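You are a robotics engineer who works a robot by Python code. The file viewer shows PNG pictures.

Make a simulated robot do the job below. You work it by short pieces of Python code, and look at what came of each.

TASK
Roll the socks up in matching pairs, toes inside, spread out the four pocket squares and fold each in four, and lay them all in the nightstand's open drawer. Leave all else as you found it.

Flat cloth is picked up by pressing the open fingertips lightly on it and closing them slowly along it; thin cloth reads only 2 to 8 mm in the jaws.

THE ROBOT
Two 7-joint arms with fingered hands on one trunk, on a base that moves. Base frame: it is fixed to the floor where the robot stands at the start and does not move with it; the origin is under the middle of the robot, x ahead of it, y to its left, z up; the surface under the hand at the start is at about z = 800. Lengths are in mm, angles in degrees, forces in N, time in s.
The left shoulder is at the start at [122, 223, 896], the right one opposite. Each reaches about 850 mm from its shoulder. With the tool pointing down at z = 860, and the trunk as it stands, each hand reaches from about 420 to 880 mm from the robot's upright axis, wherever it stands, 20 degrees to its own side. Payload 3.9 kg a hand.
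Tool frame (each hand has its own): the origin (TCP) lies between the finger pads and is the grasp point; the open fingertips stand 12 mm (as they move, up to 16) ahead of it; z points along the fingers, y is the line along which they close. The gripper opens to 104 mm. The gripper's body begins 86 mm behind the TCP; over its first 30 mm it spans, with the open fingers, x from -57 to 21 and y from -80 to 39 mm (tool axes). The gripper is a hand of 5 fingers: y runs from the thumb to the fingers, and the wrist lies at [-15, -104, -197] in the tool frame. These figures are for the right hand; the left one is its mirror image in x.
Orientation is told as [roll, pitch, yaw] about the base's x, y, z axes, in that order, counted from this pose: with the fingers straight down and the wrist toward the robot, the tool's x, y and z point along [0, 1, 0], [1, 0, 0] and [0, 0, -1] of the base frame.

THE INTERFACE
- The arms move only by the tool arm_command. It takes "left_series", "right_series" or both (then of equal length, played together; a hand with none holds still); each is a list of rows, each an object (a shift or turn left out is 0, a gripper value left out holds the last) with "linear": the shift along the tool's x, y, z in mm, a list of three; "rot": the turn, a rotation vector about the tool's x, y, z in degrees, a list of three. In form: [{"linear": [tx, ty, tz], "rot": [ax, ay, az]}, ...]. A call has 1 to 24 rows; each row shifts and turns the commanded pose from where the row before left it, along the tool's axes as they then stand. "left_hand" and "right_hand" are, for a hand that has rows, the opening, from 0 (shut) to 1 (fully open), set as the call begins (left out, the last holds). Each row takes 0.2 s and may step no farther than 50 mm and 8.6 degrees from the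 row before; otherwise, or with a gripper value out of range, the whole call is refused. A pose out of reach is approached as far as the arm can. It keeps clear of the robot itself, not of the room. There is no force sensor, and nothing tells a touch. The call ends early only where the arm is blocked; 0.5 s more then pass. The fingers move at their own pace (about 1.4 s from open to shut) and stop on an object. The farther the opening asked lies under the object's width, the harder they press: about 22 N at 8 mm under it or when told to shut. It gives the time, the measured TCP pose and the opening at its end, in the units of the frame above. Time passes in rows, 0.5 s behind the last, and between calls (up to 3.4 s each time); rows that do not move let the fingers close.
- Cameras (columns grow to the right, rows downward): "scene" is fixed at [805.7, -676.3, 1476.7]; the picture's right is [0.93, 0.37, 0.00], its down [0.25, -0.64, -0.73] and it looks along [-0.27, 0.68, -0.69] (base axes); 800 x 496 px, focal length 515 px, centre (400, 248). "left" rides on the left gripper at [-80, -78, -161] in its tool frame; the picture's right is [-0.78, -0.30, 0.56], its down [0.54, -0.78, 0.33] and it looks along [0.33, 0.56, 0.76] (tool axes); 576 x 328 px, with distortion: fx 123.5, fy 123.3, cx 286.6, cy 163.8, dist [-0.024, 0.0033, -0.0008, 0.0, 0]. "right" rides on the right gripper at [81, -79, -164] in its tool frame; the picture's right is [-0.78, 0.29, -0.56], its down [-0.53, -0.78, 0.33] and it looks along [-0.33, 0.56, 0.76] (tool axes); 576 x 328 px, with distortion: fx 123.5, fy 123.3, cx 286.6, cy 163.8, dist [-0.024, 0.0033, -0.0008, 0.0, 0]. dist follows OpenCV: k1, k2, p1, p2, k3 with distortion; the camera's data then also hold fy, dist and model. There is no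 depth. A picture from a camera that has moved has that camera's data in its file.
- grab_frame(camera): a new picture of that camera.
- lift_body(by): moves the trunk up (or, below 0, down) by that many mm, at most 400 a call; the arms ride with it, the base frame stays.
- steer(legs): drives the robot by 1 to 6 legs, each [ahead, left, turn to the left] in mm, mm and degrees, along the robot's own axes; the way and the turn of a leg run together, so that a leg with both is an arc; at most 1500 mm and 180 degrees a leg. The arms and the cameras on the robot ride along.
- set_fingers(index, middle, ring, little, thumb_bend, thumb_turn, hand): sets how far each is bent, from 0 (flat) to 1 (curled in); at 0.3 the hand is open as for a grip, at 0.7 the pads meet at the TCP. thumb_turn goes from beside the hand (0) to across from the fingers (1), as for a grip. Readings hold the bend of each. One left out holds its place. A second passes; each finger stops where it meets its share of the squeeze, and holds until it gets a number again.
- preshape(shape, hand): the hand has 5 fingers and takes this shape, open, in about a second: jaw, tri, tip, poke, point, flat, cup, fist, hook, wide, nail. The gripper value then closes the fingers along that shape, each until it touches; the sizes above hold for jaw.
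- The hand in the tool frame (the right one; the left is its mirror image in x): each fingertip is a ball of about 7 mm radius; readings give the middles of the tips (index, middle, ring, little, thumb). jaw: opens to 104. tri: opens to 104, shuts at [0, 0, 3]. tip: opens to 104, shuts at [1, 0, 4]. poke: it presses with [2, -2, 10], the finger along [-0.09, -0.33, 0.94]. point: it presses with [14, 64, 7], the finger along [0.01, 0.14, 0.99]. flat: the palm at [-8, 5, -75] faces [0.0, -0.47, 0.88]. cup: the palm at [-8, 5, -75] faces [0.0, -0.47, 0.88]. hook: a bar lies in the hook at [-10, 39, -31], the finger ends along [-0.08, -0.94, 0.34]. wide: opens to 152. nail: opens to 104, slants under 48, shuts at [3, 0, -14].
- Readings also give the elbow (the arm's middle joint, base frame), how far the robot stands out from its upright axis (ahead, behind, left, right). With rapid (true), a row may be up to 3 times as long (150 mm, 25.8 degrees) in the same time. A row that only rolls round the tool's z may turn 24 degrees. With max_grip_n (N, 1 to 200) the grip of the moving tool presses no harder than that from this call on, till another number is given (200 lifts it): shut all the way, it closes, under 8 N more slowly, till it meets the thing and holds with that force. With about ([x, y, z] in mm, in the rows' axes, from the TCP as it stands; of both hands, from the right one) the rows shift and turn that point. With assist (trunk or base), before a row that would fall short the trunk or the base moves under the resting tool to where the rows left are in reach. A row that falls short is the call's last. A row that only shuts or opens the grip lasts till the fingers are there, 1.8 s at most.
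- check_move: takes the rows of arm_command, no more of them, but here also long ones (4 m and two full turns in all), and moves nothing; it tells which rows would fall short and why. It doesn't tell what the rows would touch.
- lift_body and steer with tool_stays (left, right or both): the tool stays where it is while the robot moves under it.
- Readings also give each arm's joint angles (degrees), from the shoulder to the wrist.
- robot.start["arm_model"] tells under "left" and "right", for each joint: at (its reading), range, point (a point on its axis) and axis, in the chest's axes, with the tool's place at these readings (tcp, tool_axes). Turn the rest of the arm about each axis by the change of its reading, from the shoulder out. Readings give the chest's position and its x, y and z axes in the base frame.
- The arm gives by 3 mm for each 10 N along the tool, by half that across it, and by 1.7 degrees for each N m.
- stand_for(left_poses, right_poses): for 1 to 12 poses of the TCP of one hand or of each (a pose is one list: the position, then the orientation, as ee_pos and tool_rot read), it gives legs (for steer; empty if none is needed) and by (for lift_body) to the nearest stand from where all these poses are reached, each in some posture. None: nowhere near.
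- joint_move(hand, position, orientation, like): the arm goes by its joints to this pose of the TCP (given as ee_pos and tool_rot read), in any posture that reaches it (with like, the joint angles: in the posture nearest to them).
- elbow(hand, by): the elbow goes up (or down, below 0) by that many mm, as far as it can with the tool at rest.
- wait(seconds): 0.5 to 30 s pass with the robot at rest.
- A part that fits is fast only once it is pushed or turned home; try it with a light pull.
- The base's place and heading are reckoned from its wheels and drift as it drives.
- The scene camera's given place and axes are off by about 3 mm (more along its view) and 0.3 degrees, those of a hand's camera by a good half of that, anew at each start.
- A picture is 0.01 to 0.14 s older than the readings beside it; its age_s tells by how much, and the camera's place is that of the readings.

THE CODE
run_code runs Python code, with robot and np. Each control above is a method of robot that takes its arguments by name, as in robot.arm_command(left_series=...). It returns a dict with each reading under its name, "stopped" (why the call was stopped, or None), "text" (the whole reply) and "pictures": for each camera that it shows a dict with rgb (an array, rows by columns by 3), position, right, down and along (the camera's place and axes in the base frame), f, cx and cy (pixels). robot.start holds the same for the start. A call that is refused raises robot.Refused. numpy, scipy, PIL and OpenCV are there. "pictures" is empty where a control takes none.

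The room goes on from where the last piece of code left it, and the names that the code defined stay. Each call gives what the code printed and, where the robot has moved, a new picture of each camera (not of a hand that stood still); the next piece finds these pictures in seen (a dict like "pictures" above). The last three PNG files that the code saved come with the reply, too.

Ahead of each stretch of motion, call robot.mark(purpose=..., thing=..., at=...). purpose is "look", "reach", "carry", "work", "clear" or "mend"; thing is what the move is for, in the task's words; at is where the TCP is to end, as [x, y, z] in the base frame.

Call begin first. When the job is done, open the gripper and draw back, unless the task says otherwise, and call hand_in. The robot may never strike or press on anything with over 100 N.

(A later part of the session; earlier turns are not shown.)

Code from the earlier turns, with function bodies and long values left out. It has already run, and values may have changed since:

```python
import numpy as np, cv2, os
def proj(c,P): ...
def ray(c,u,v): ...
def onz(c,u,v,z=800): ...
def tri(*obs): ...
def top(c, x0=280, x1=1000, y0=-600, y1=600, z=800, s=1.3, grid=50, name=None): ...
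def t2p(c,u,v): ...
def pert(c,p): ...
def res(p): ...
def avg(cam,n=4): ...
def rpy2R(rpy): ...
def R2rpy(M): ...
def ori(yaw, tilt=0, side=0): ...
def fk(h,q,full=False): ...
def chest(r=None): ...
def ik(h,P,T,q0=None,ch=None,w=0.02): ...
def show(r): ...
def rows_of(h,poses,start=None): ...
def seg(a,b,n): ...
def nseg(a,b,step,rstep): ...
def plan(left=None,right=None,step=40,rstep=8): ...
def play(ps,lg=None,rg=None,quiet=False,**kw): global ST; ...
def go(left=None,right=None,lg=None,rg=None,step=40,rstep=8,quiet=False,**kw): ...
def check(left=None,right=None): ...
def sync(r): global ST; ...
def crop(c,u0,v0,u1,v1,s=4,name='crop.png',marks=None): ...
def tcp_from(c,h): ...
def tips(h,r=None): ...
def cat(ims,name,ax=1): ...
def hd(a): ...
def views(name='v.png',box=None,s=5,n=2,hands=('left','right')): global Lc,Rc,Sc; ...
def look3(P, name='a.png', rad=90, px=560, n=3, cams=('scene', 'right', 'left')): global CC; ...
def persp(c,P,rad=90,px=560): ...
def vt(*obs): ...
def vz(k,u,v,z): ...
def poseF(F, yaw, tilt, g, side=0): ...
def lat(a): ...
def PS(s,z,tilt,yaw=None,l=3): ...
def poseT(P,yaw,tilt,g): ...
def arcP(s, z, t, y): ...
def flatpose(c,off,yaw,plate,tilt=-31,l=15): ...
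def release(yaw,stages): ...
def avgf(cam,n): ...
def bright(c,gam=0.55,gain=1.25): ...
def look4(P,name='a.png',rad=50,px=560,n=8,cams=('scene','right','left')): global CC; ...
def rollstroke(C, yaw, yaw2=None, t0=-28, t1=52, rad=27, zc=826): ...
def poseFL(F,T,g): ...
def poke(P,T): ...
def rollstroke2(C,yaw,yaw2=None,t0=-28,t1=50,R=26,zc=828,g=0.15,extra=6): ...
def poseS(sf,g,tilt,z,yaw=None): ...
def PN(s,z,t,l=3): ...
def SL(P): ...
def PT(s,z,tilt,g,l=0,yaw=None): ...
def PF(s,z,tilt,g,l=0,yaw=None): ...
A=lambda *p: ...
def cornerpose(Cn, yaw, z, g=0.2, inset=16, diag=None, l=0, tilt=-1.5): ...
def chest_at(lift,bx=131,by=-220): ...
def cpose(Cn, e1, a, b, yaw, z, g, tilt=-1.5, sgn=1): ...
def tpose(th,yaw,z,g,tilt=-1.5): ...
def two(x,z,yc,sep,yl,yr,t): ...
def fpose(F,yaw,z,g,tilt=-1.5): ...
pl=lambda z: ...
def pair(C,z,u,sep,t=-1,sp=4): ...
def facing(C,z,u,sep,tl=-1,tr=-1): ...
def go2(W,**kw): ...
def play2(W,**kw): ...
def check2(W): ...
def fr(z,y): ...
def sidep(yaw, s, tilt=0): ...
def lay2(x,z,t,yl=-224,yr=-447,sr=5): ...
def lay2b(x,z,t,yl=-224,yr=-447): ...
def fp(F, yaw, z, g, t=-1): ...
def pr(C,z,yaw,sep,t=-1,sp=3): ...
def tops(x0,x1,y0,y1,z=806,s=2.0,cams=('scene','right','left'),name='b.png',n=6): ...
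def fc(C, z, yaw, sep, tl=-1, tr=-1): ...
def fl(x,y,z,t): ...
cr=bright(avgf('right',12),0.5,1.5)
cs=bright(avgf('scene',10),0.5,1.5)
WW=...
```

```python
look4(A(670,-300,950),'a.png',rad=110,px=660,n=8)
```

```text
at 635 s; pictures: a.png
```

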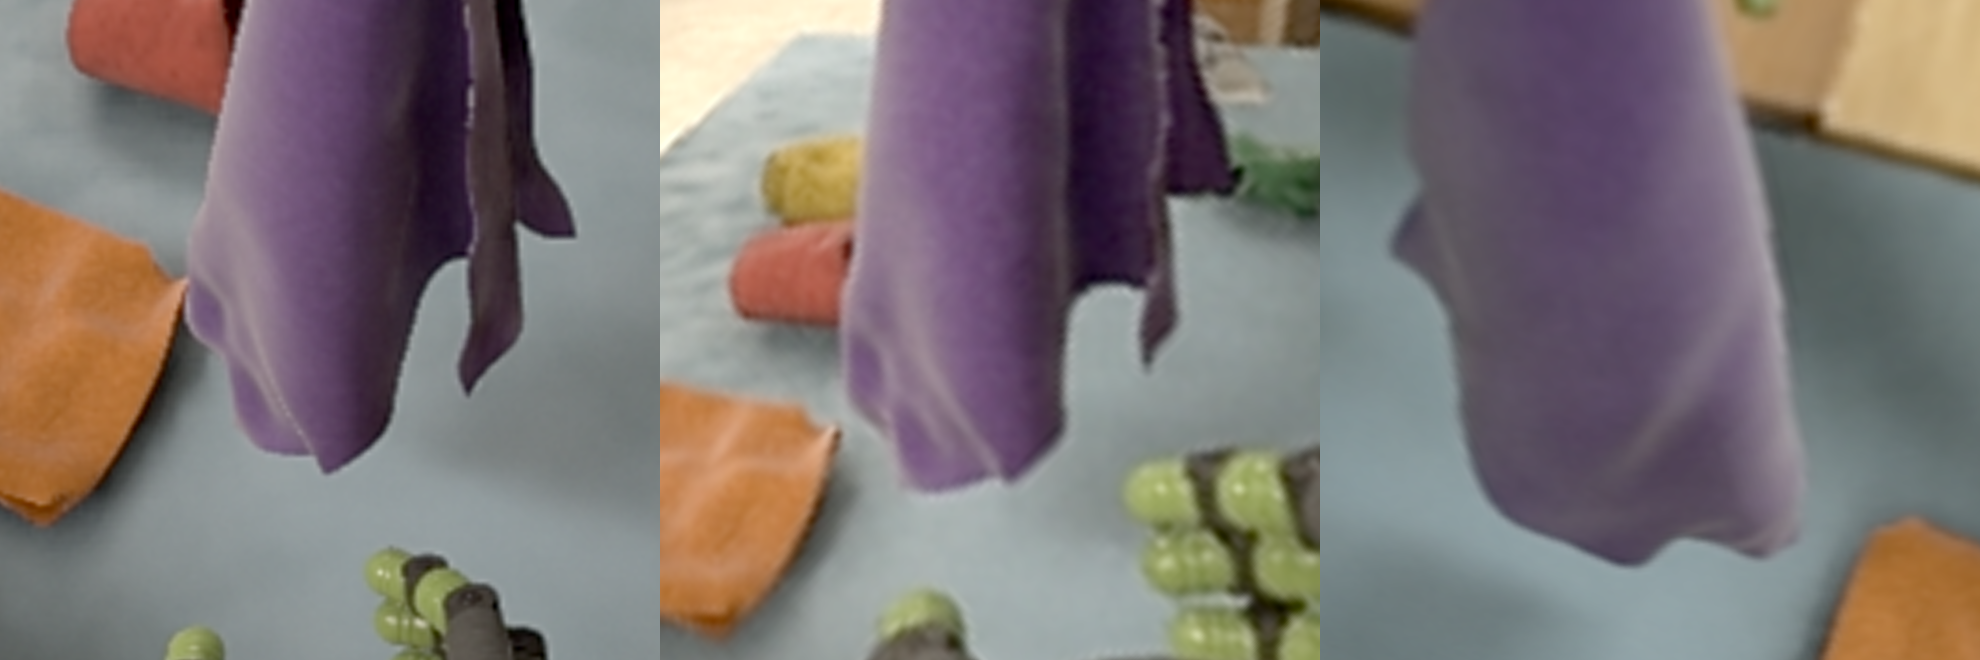

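```python
Pn=A(681,-285,1196)
for nm,a,b in [('t1',(328,472),(1008,482)),('t2',(468,393),(1147,370)),('t3',(574,235),(1235,190)),('t4',(250,448),(915,490)),('t5',(195,330),(852,395)),('t1b',(385,425),(1062,435)),('t2b',(520,335),(1177,320)),('arch',(445,262),(1110,282))]:
    P,e=vt(('scene',)+a,('right',)+b); print(nm,P,e,round(np.linalg.norm(P-Pn)))
cs=bright(avgf('scene',12),0.5,1.5); crop(cs,360,140,490,385,s=4.5,name='b.png')
cr=bright(avgf('right',12),0.5,1.5); crop(cr,120,5,290,205,s=5.5,name='c.png')
```

```text
t1 [ 680.6 -329.4  910.8] [0.7, 0.7] 289
t2 [ 721.4 -306.   945. ] [1.2, 1.2] 255
t3 [ 743.1 -270.8  994.4] [1.9, 1.9] 211
t4 [ 645.3 -315.3  888.4] [0.0, 0.0] 311
t5 [ 612.3 -282.9  902.8] [0.6, 0.6] 301
t1b [ 694.8 -309.1  917. ] [1.8, 1.8] 280
t2b [ 730.8 -279.8  948.5] [0.9, 0.9] 253
arch [ 702.8 -264.3  954. ] [4.9, 4.9] 244
Traceback (most recent call last):
  File "code241", line 4, in <module>
    cs=bright(avgf('scene',12),0.5,1.5); crop(cs,360,140,490,385,s=4.5,name='b.png')
                                         ~~~~^^^^^^^^^^^^^^^^^^^^^^^^^^^^^^^^^^^^^^^
  File "code6", line 8, in crop
    im=Image.fromarray(c['rgb']).crop((u0,v0,u1,v1)).resize(((u1-u0)*s,(v1-v0)*s),Image.BICUBIC)
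TypeError: 'float' object cannot be interpreted as an integer
at 635 s; pictures: none, as the robot has not moved
```

```python
crop(cs,360,140,490,385,s=5,name='b.png')
cr=bright(avgf('right',12),0.5,1.5); crop(cr,120,5,290,205,s=6,name='c.png')
```

```text
at 635 s; pictures: b.png, c.png
```

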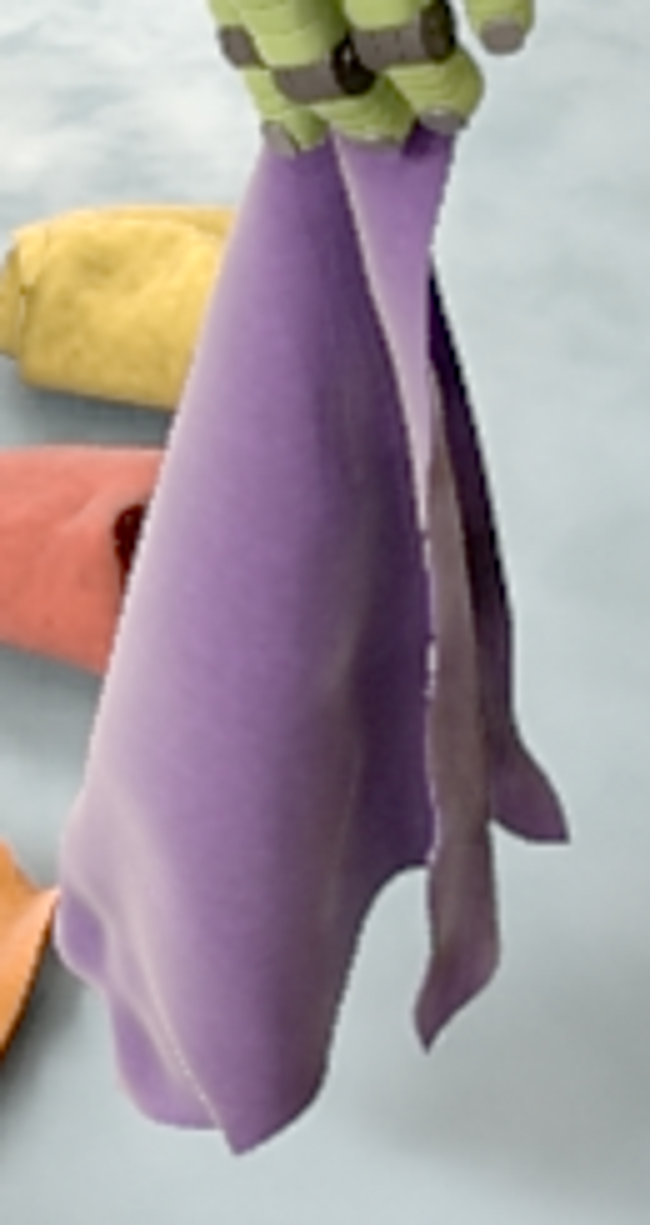

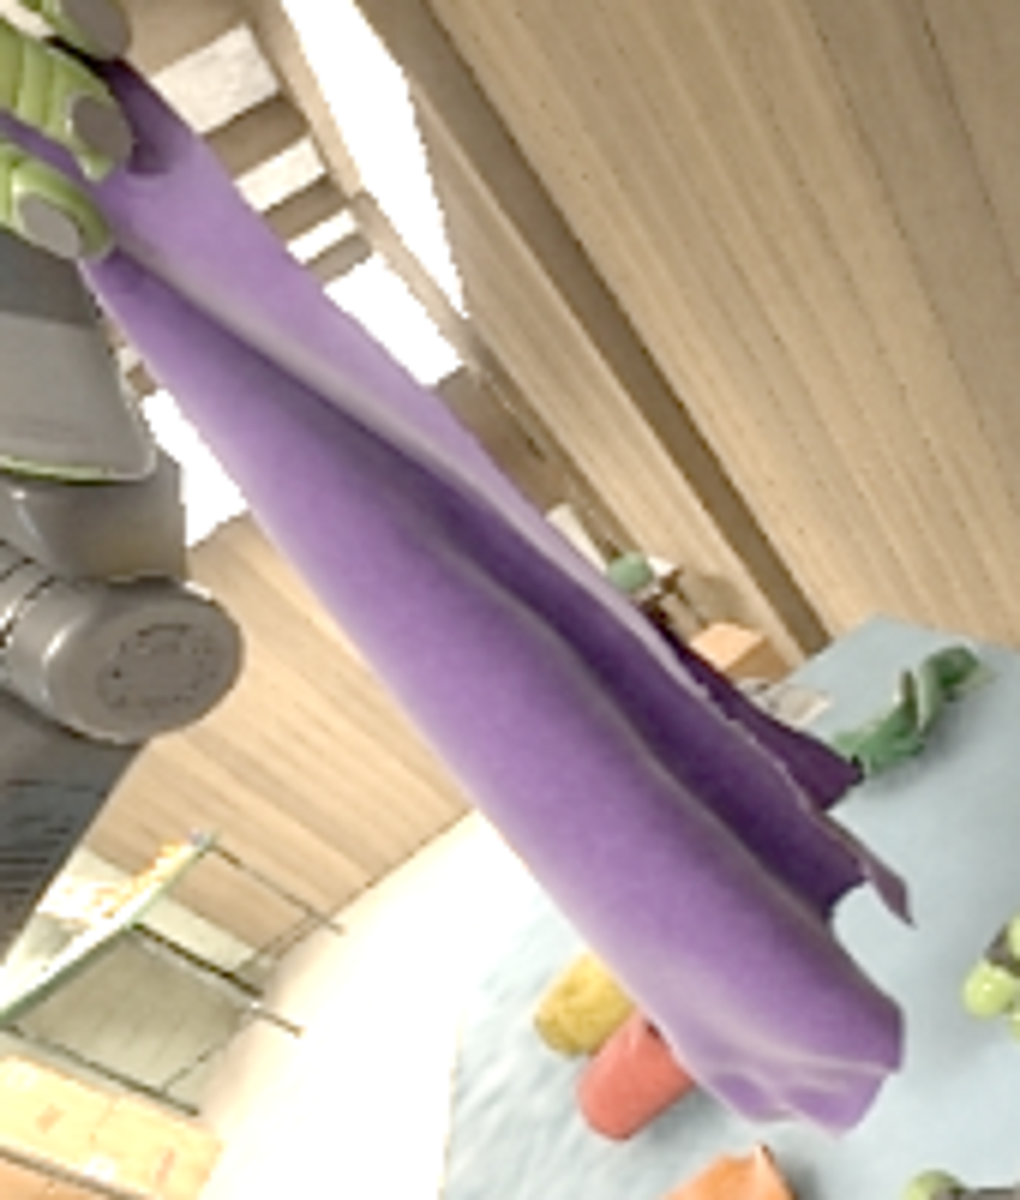

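```python
robot.mark(purpose='reach',thing='purple pocket square',at=[726,-291,966])
T=sidep(12,78)
W=[(A(734,-350,972),sidep(18,74)),(A(726,-291,966),T)]
r=check(right=W)
go(right=W,rg=.32,step=[25,14])
look4(A(722,-295,965),'b.png',rad=55,px=520,n=5)
```

```text
every row is in reach
right fingertips at the last pose, as now bent (base frame): [[754.0, -280.0, 970.0], [755.0, -284.0, 953.0], [757.0, -290.0, 938.0], [761.0, -305.0, 926.0], [697.0, -295.0, 964.0]]
t 637.6 stopped None
left [681.4, -284.7, 1199.8] [26.0, -16.4, -117.7] w 0.0 err [ 1.4  0.3 -0.2] bend [0.7, 0.71, 0.72, 0.72, 0.7, 1.0] q [109, 10, -60, 51, 122, -81, -71]
right [726.3, -290.9, 965.7] [78.2, -0.2, 12.1] w 34.6 err [ 0.3  0.1 -0.3] bend [0.57, 0.57, 0.57, 0.57, 0.56, 1.0] q [68, 42, -64, 79, 139, -34, 10]
at 638 s; pictures: scene, right, b.png
```

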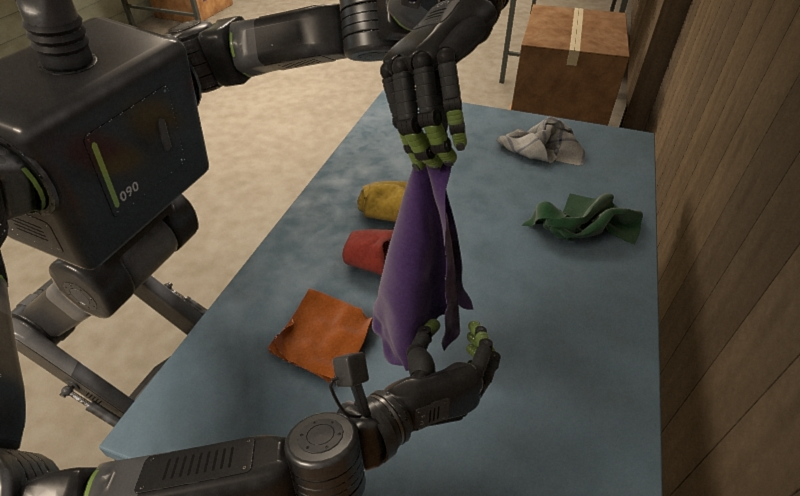

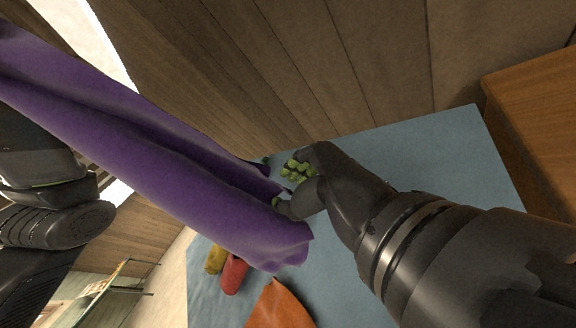

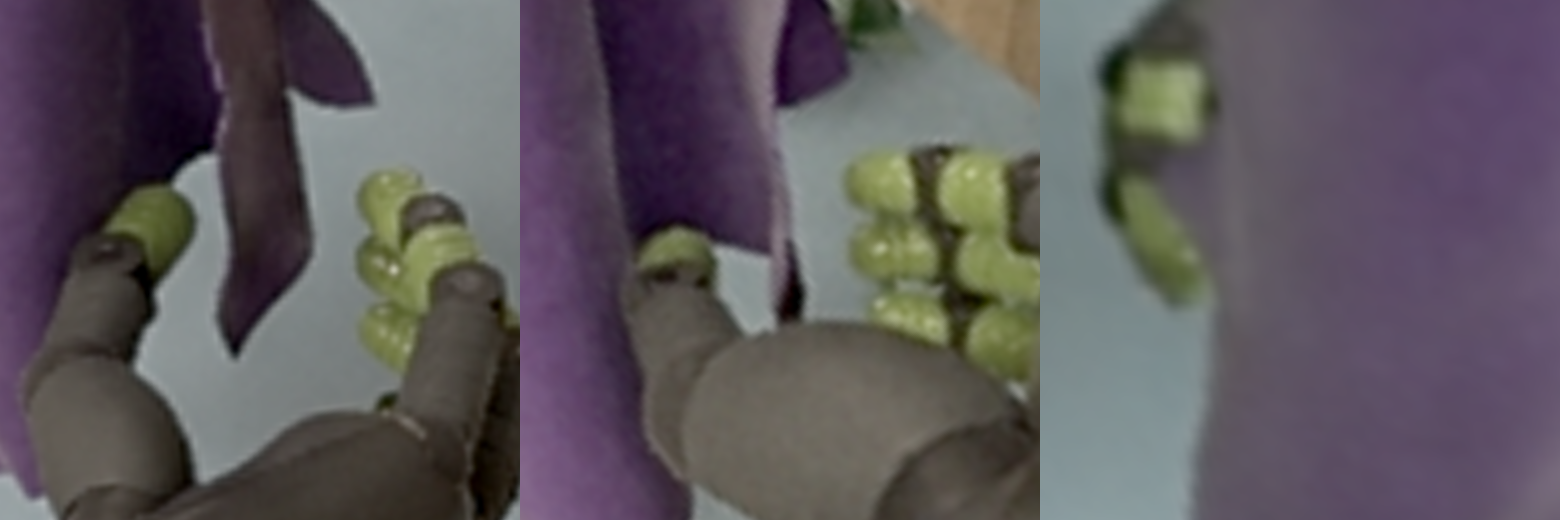

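```python
T=sidep(12,78)
play(dict(right=[(A(726,-291,966),T)]*5),rg=0,max_grip_n=7,quiet=True)
robot.mark(purpose='work',thing='purple pocket square',at=[800,-446,1100])
WW=[]
for f in (0.2,0.4,0.6,0.8,1.0):
    L=A(681,-285,1200)*(1-f)+A(800,-222,1100)*f
    a=np.radians(90*f**0.9)
    d=A(45*(1-f),-np.sin(a)*228,-np.cos(a)*228); d*=(230-6*f)/np.linalg.norm(d)
    WW.append(((L,sidep(-110*(1-f),25*(1-f)+5*f,-18-7*f)),(L+d,sidep(12*(1-f),78*(1-f),-25*f))))
if check2(WW):
    go2(WW,step=28)
    robot.wait(seconds=0.5)
    look4(A(790,-335,960),'a.png',rad=200,px=640,n=5)
```

```text
every row is in reach
left fingertips at the last pose, as now bent (base frame): [[806.0, -229.0, 1097.0], [804.0, -210.0, 1098.0], [801.0, -195.0, 1101.0], [798.0, -180.0, 1115.0], [797.0, -220.0, 1094.0]]
right fingertips at the last pose, as now bent (base frame): [[805.0, -439.0, 1097.0], [803.0, -457.0, 1095.0], [801.0, -474.0, 1099.0], [798.0, -489.0, 1111.0], [794.0, -446.0, 1092.0]]
t 643.8 stopped None
left [801.4, -221.6, 1099.6] [5.6, -25.0, -2.3] w 0.0 err [ 1.4  0.4 -0.4] bend [0.69, 0.71, 0.72, 0.72, 0.7, 1.0] q [118, 11, -98, 76, 52, -70, 71]
right [800.9, -446.7, 1099.2] [-0.2, -25.0, 0.0] w 0.0 err [ 0.9 -0.7 -0.8] bend [0.69, 0.72, 0.72, 0.71, 0.7, 1.0] q [120, 44, -100, 90, 57, -56, 59]
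at 646 s; pictures: scene, right, left, a.png
```

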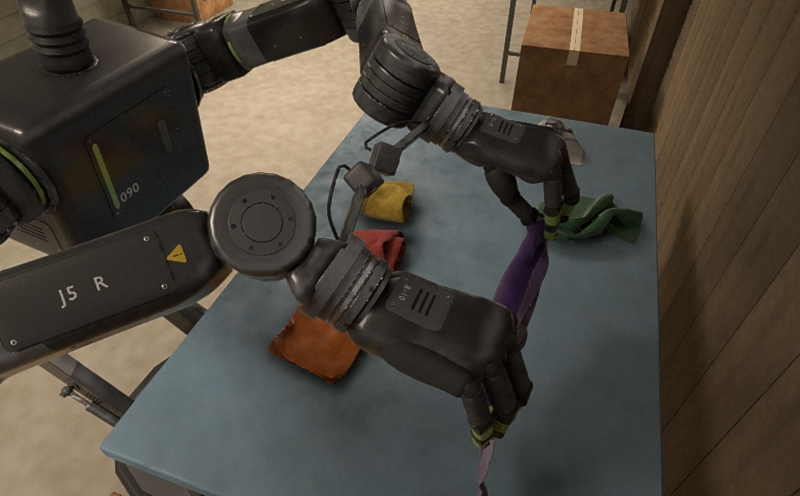

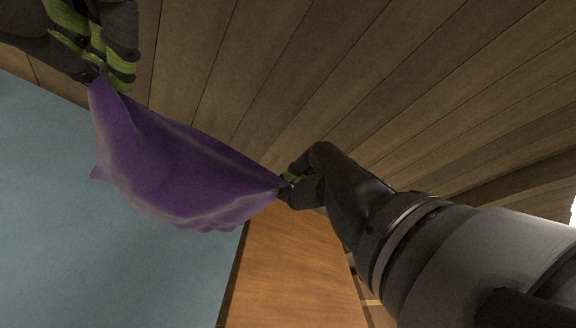

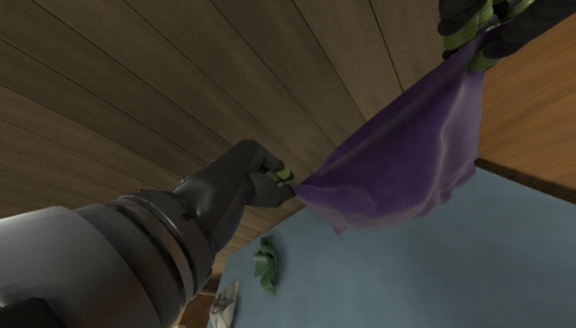

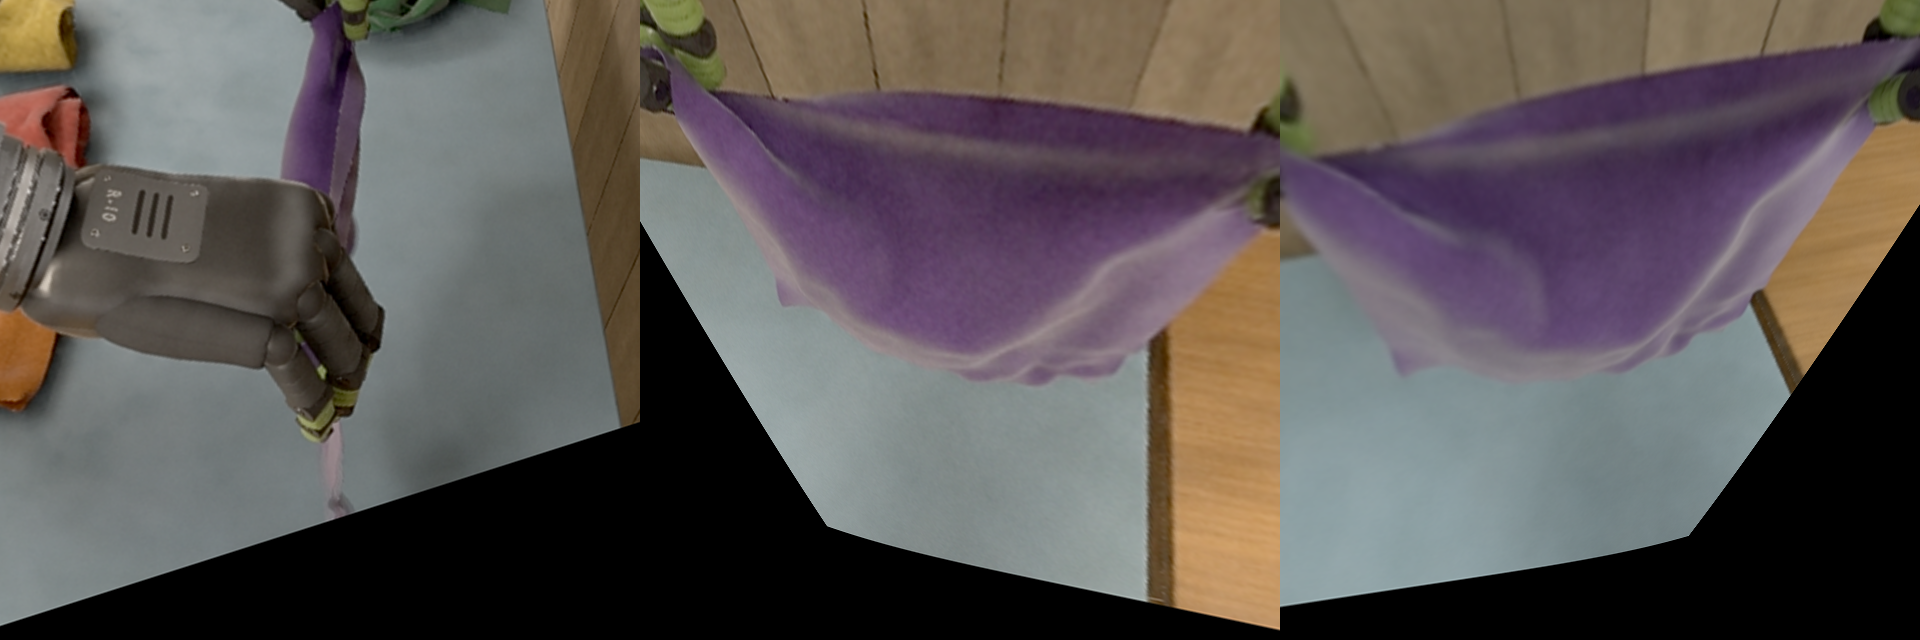

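```python
print(vt(('right',781,305),('left',1403,377)), vt(('right',1145,355),('left',1755,298)), vt(('right',1035,384),('left',1680,352)))
look4(A(800,-232,1080),'a.png',rad=55,px=560,n=8)
look4(A(800,-440,1085),'b.png',rad=55,px=560,n=8)
```

```text
(array([ 792.3, -199.1,  920.1]), [0.0, 0.0]) (array([ 822.7, -468.8,  896.6]), [2.6, 2.6]) (array([ 777.8, -391.1,  913.3]), [0.4, 0.4])
at 656 s; pictures: a.png, b.png
```

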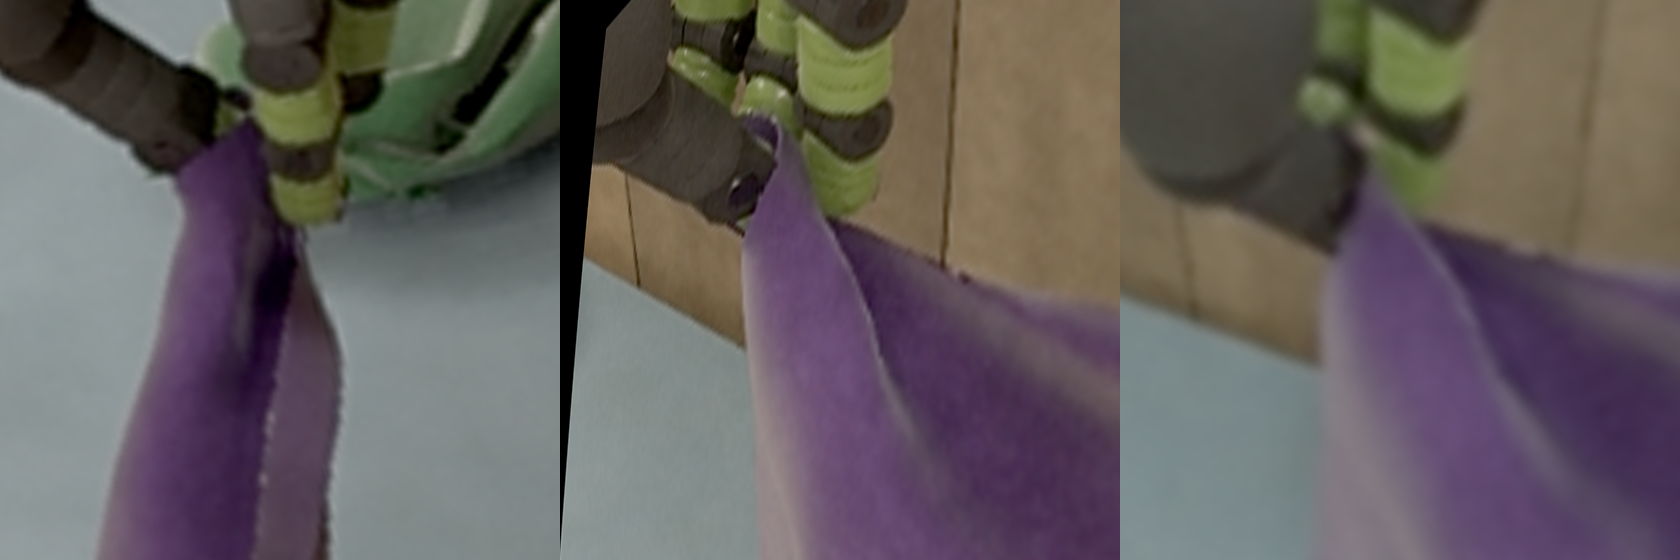

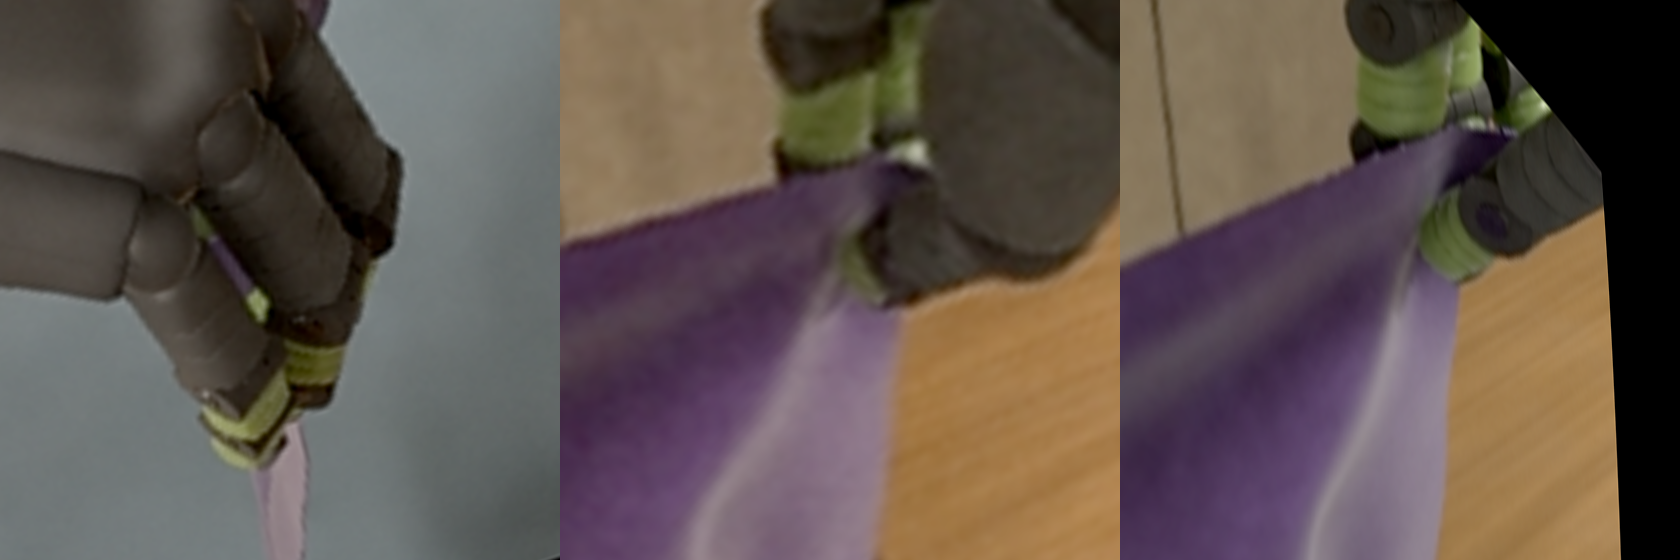

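```python
cs=bright(avgf('scene',12),0.5,1.5); crop(cs,440,210,580,496,s=4,name='b.png',marks=[A(792,-199,920),A(823,-469,897),A(778,-391,913)])
cr=bright(avgf('right',14),0.5,1.5); crop(cr,75,60,300,245,s=6,name='c.png')
cl=bright(avgf('left',14),0.5,1.5); crop(cl,285,25,505,245,s=5,name='d.png')
```

```text
at 665 s; pictures: b.png, c.png, d.png
```

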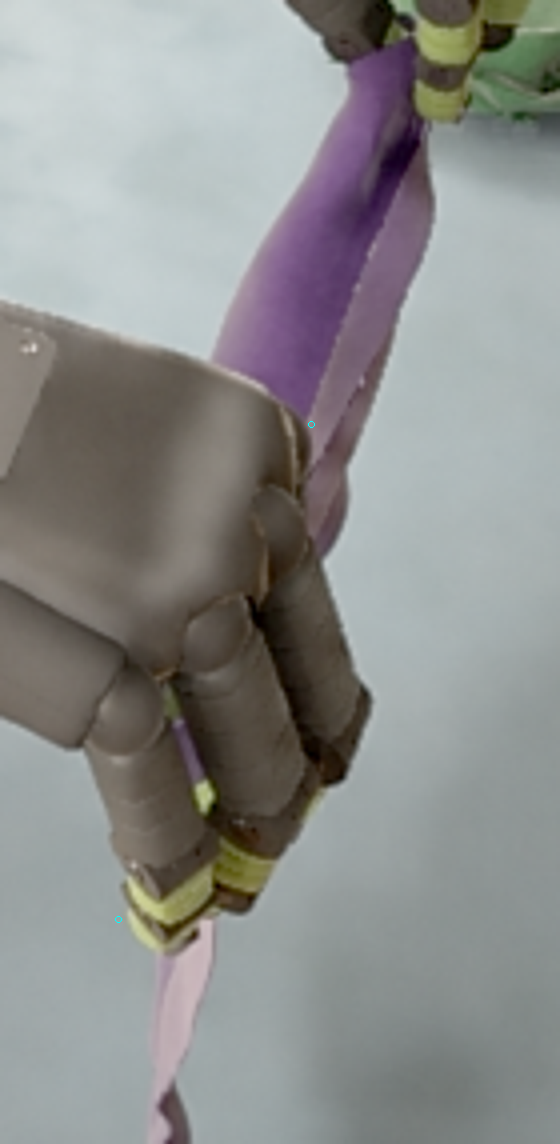

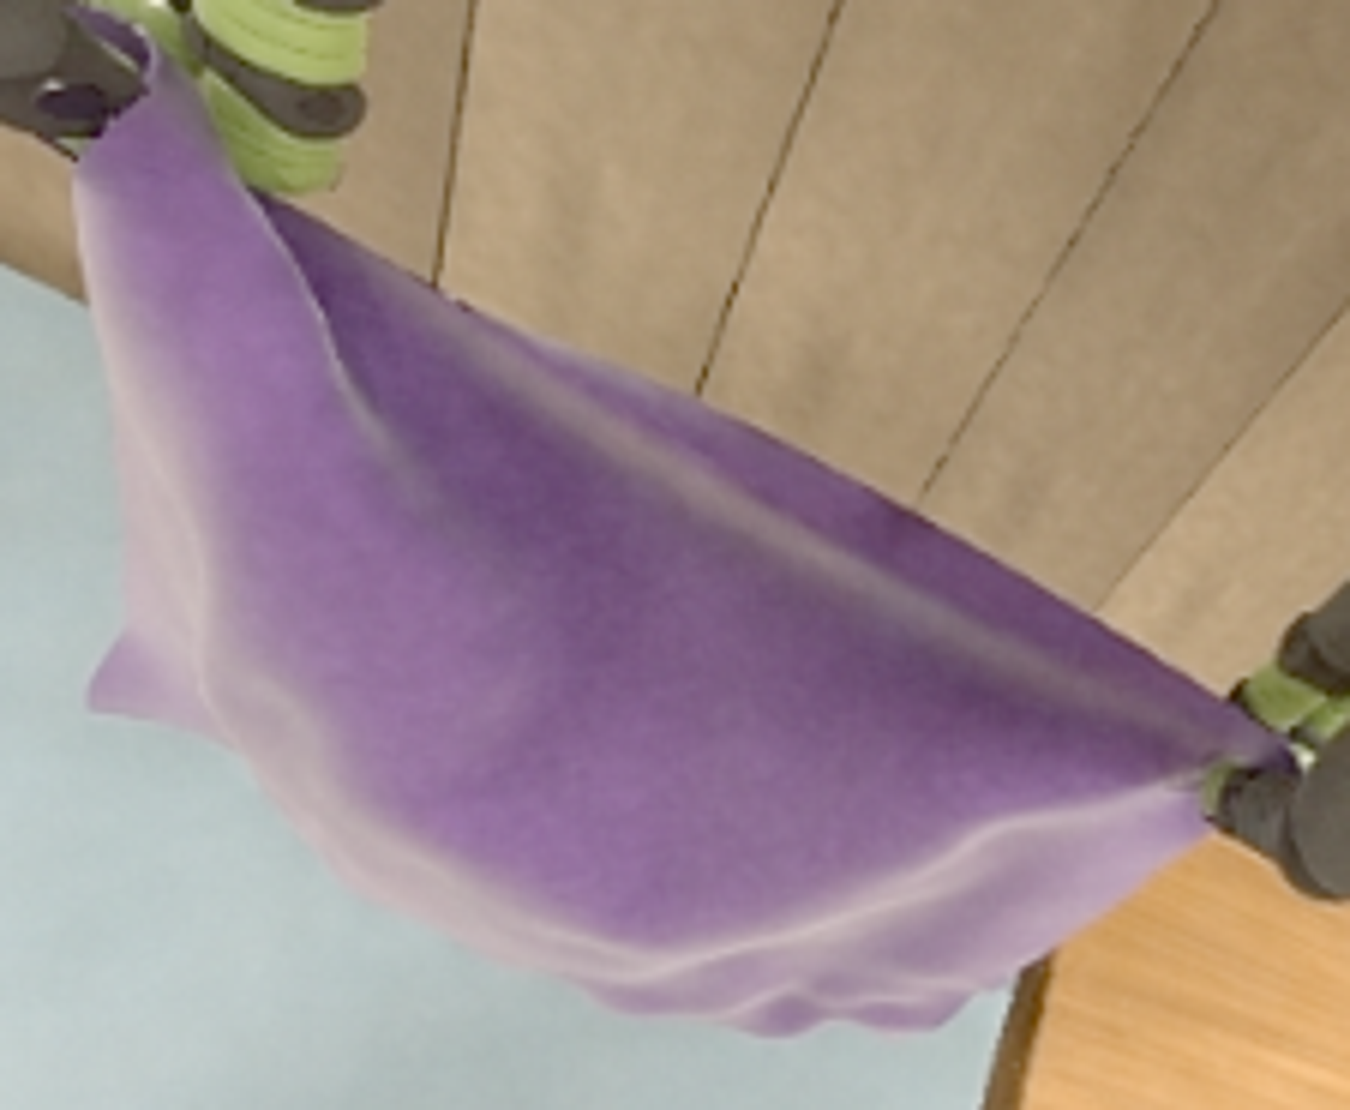

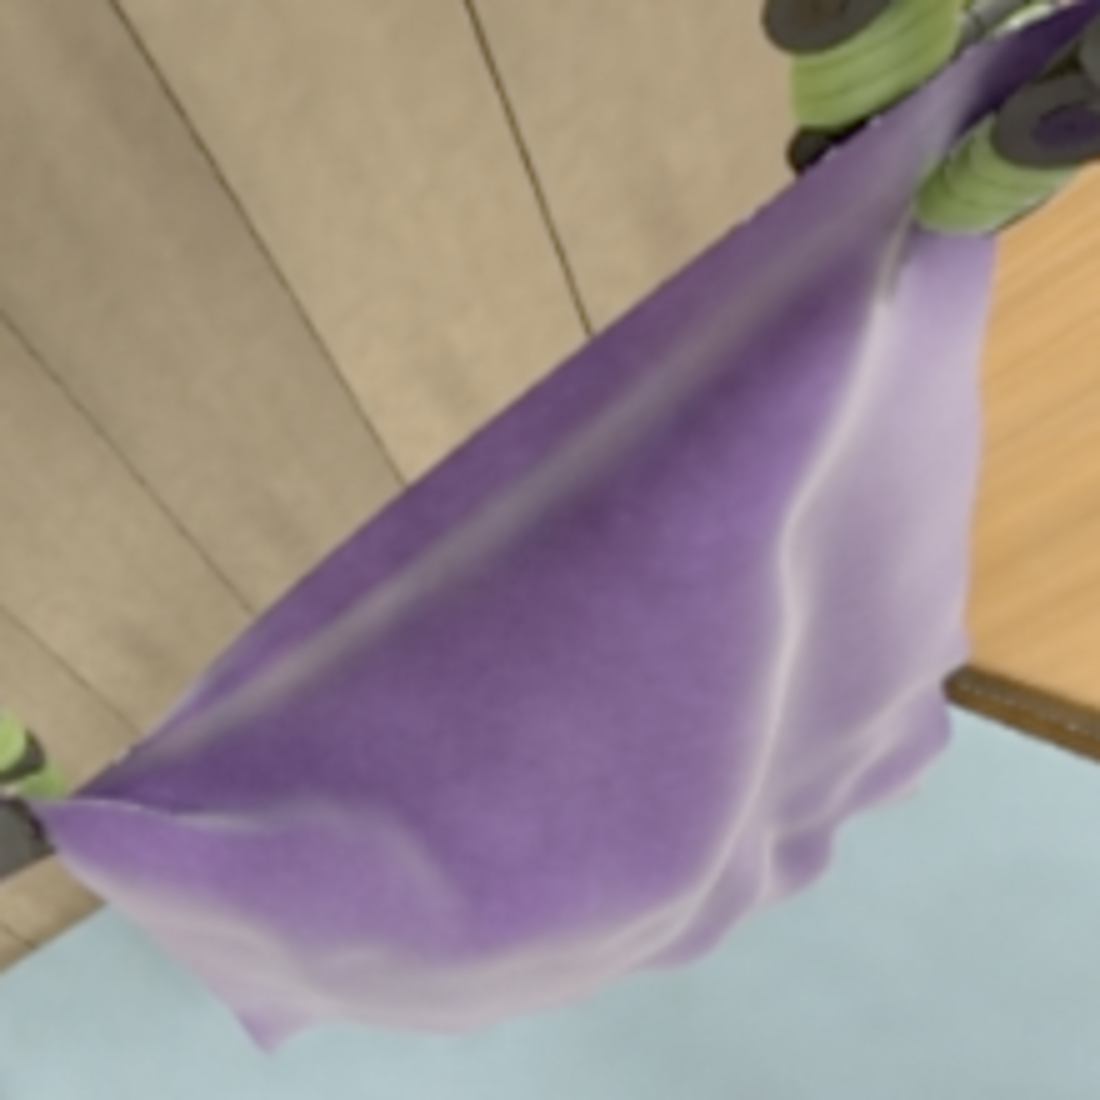

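```python
robot.mark(purpose='mend',thing='purple pocket square',at=[765,-215,975])
WW=[]
for f in (0.33,0.66,1.0):
    R=A(800,-446,1100)*(1-f)+A(765,-350,1205)*f
    a=np.radians(90-72*f)
    WW.append(((R+A(0,np.sin(a),-np.cos(a))*222,sidep(0,5-80*f,-25*(1-f))),(R,sidep(0,-10*f,-25))))
if check2(WW):
    go2(WW,step=28,quiet=True)
    L=WW[-1][0]
    play(dict(left=[(L[0]+A(0,dy,dz),L[1]) for dy,dz in ((0,-2),(0,-5),(4,-8),(14,-10),(32,-12),(55,-14),(70,-15))]),lg=.42)
    robot.wait(seconds=0.8)
```

```text
every row is in reach
left fingertips at the last pose, as now bent (base frame): [[770.0, -288.0, 999.0], [768.0, -282.0, 981.0], [766.0, -275.0, 967.0], [768.0, -258.0, 955.0], [760.0, -284.0, 992.0]]
right fingertips at the last pose, as now bent (base frame): [[770.0, -344.0, 1201.0], [768.0, -362.0, 1202.0], [766.0, -378.0, 1209.0], [763.0, -390.0, 1223.0], [759.0, -351.0, 1198.0]]
t 671.6 stopped None
left [765.6, -210.5, 978.0] [-74.9, 0.1, -0.2] w 42.6 err [ 0.6  0.9 -0.9] bend [0.54, 0.53, 0.53, 0.53, 0.53, 1.0] q [75, 36, -72, 82, 103, -17, 50]
right [766.0, -350.1, 1204.0] [-10.9, -24.4, 4.5] w 0.0 err [ 1.  -0.1 -1. ] bend [0.69, 0.72, 0.72, 0.71, 0.7, 1.0] q [130, 28, -96, 84, 63, -73, 54]
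at 673 s; pictures: scene, right, left
```

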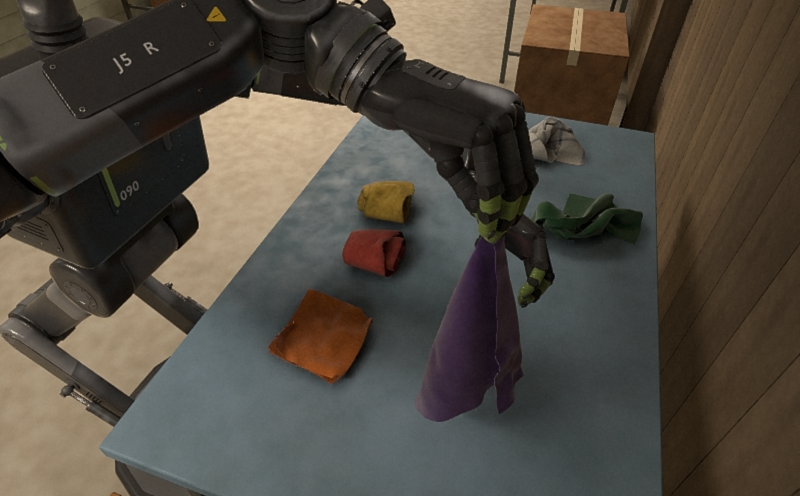

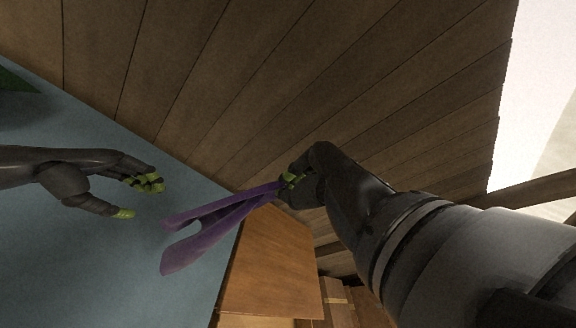

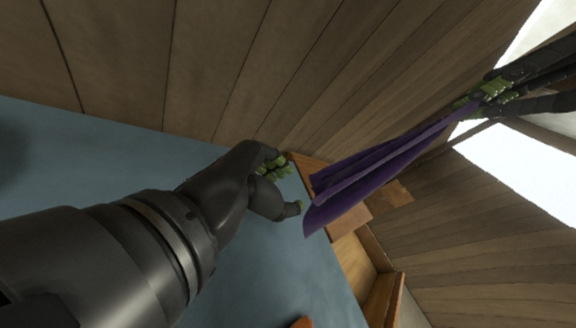

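```python
look4(A(765,-335,1000),'a.png',rad=180,px=660,n=8)
```

```text
at 677 s; pictures: a.png
```

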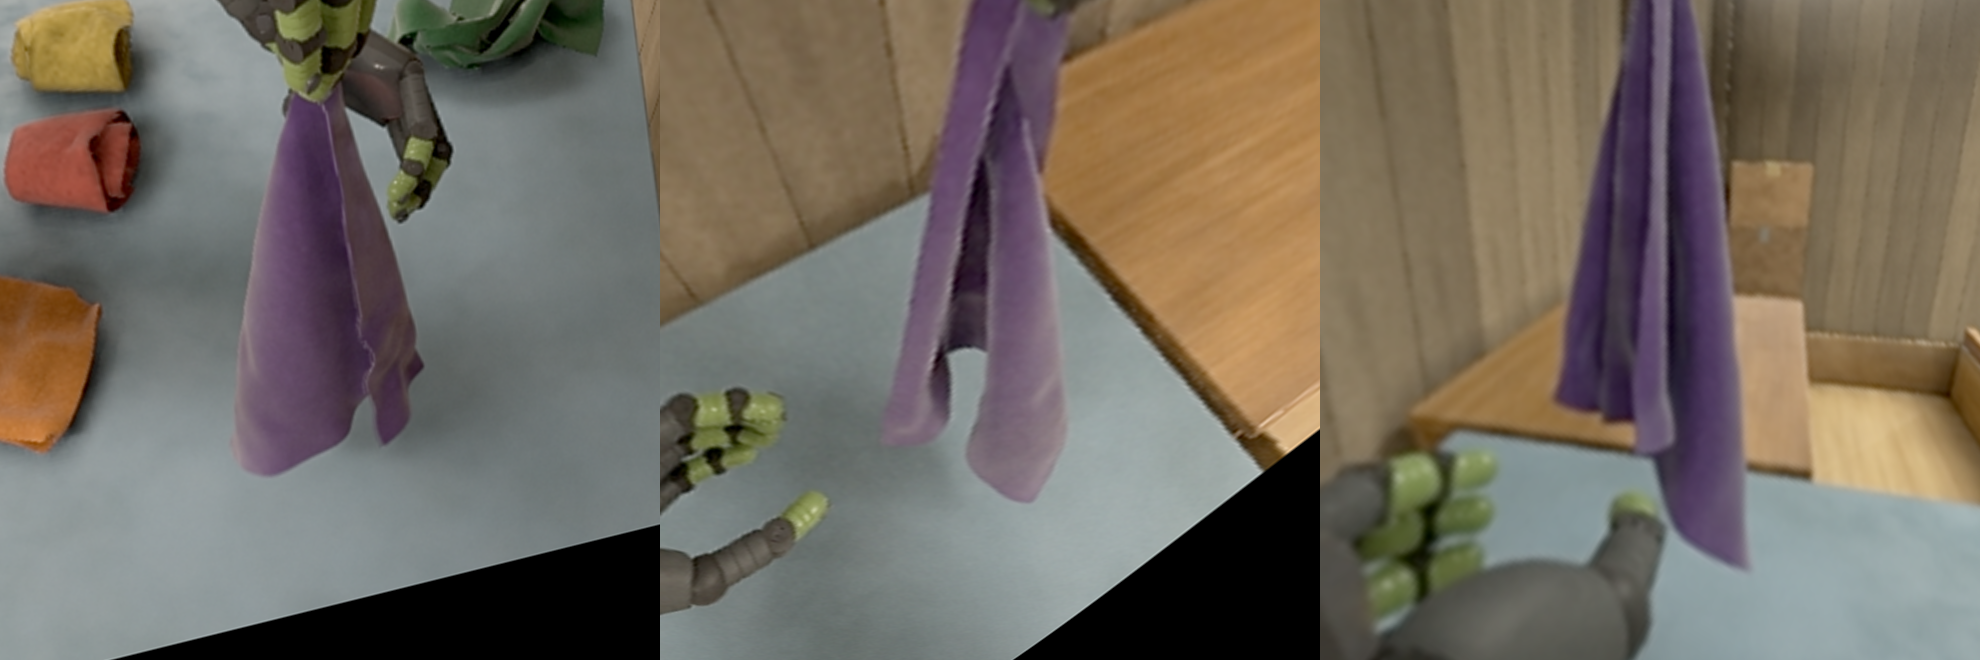

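```python
print('opp',vt(('right',1030,502),('left',1748,570),('scene',235,462)))
print('c',vt(('right',885,443),('left',1638,452)),vt(('right',885,443),('left',1670,447)),vt(('right',935,440),('left',1670,447)))
look4(A(765,-295,960),'a.png',rad=60,px=620,n=10)
```

```text
opp (array([ 702. , -335.5,  845.7]), [5.4, 3.6, 3.3])
c (array([ 747.3, -257.8,  973.6]), [0.2, 0.2]) (array([ 738.7, -257.7,  980.5]), [5.4, 5.4]) (array([ 739.2, -282.9,  962.1]), [0.8, 0.8])
at 677 s; pictures: a.png
```

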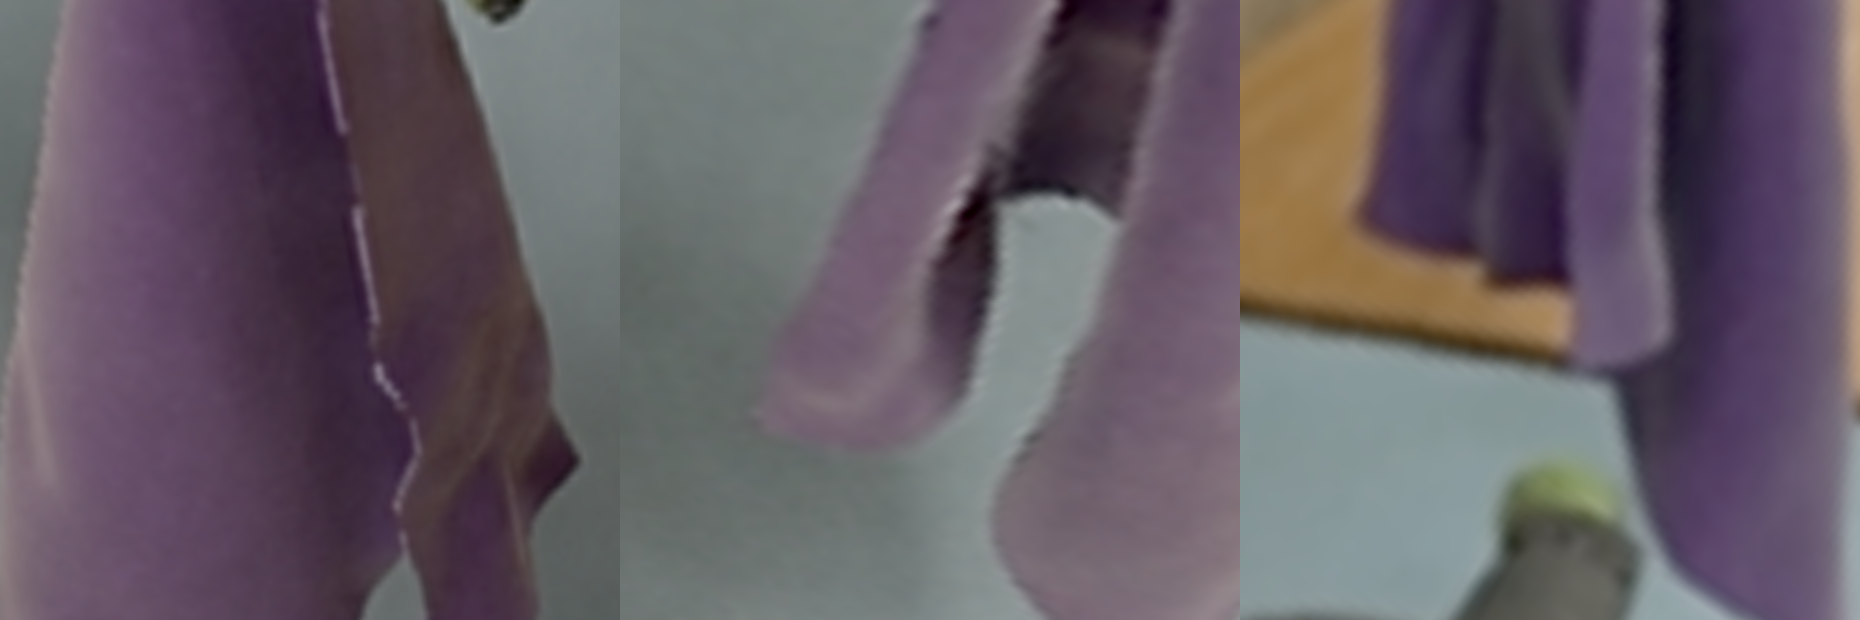

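```python
robot.mark(purpose='mend',thing='purple pocket square',at=[743,-275,985])
T=sidep(-12,-70)
W=[(A(752,-236,994),T),(A(743,-275,985),T)]
r=check(left=W)
go(left=W,lg=.32,step=[14,12])
look4(A(743,-275,980),'b.png',rad=50,px=520,n=5)
```

```text
every row is in reach
left fingertips at the last pose, as now bent (base frame): [[770.0, -286.0, 989.0], [772.0, -280.0, 973.0], [775.0, -271.0, 958.0], [780.0, -255.0, 948.0], [714.0, -271.0, 984.0]]
t 679.1 stopped None
left [743.6, -274.8, 984.4] [-70.0, -0.1, -12.1] w 33.0 err [ 0.6  0.2 -0.6] bend [0.57, 0.57, 0.57, 0.57, 0.58, 1.0] q [77, 27, -69, 76, 109, -29, 38]
right [766.0, -350.4, 1204.0] [-10.9, -24.4, 4.5] w 0.0 err [ 1.  -0.4 -1. ] bend [0.69, 0.72, 0.72, 0.71, 0.7, 1.0] q [130, 28, -96, 84, 63, -73, 54]
at 681 s; pictures: scene, left, b.png
```

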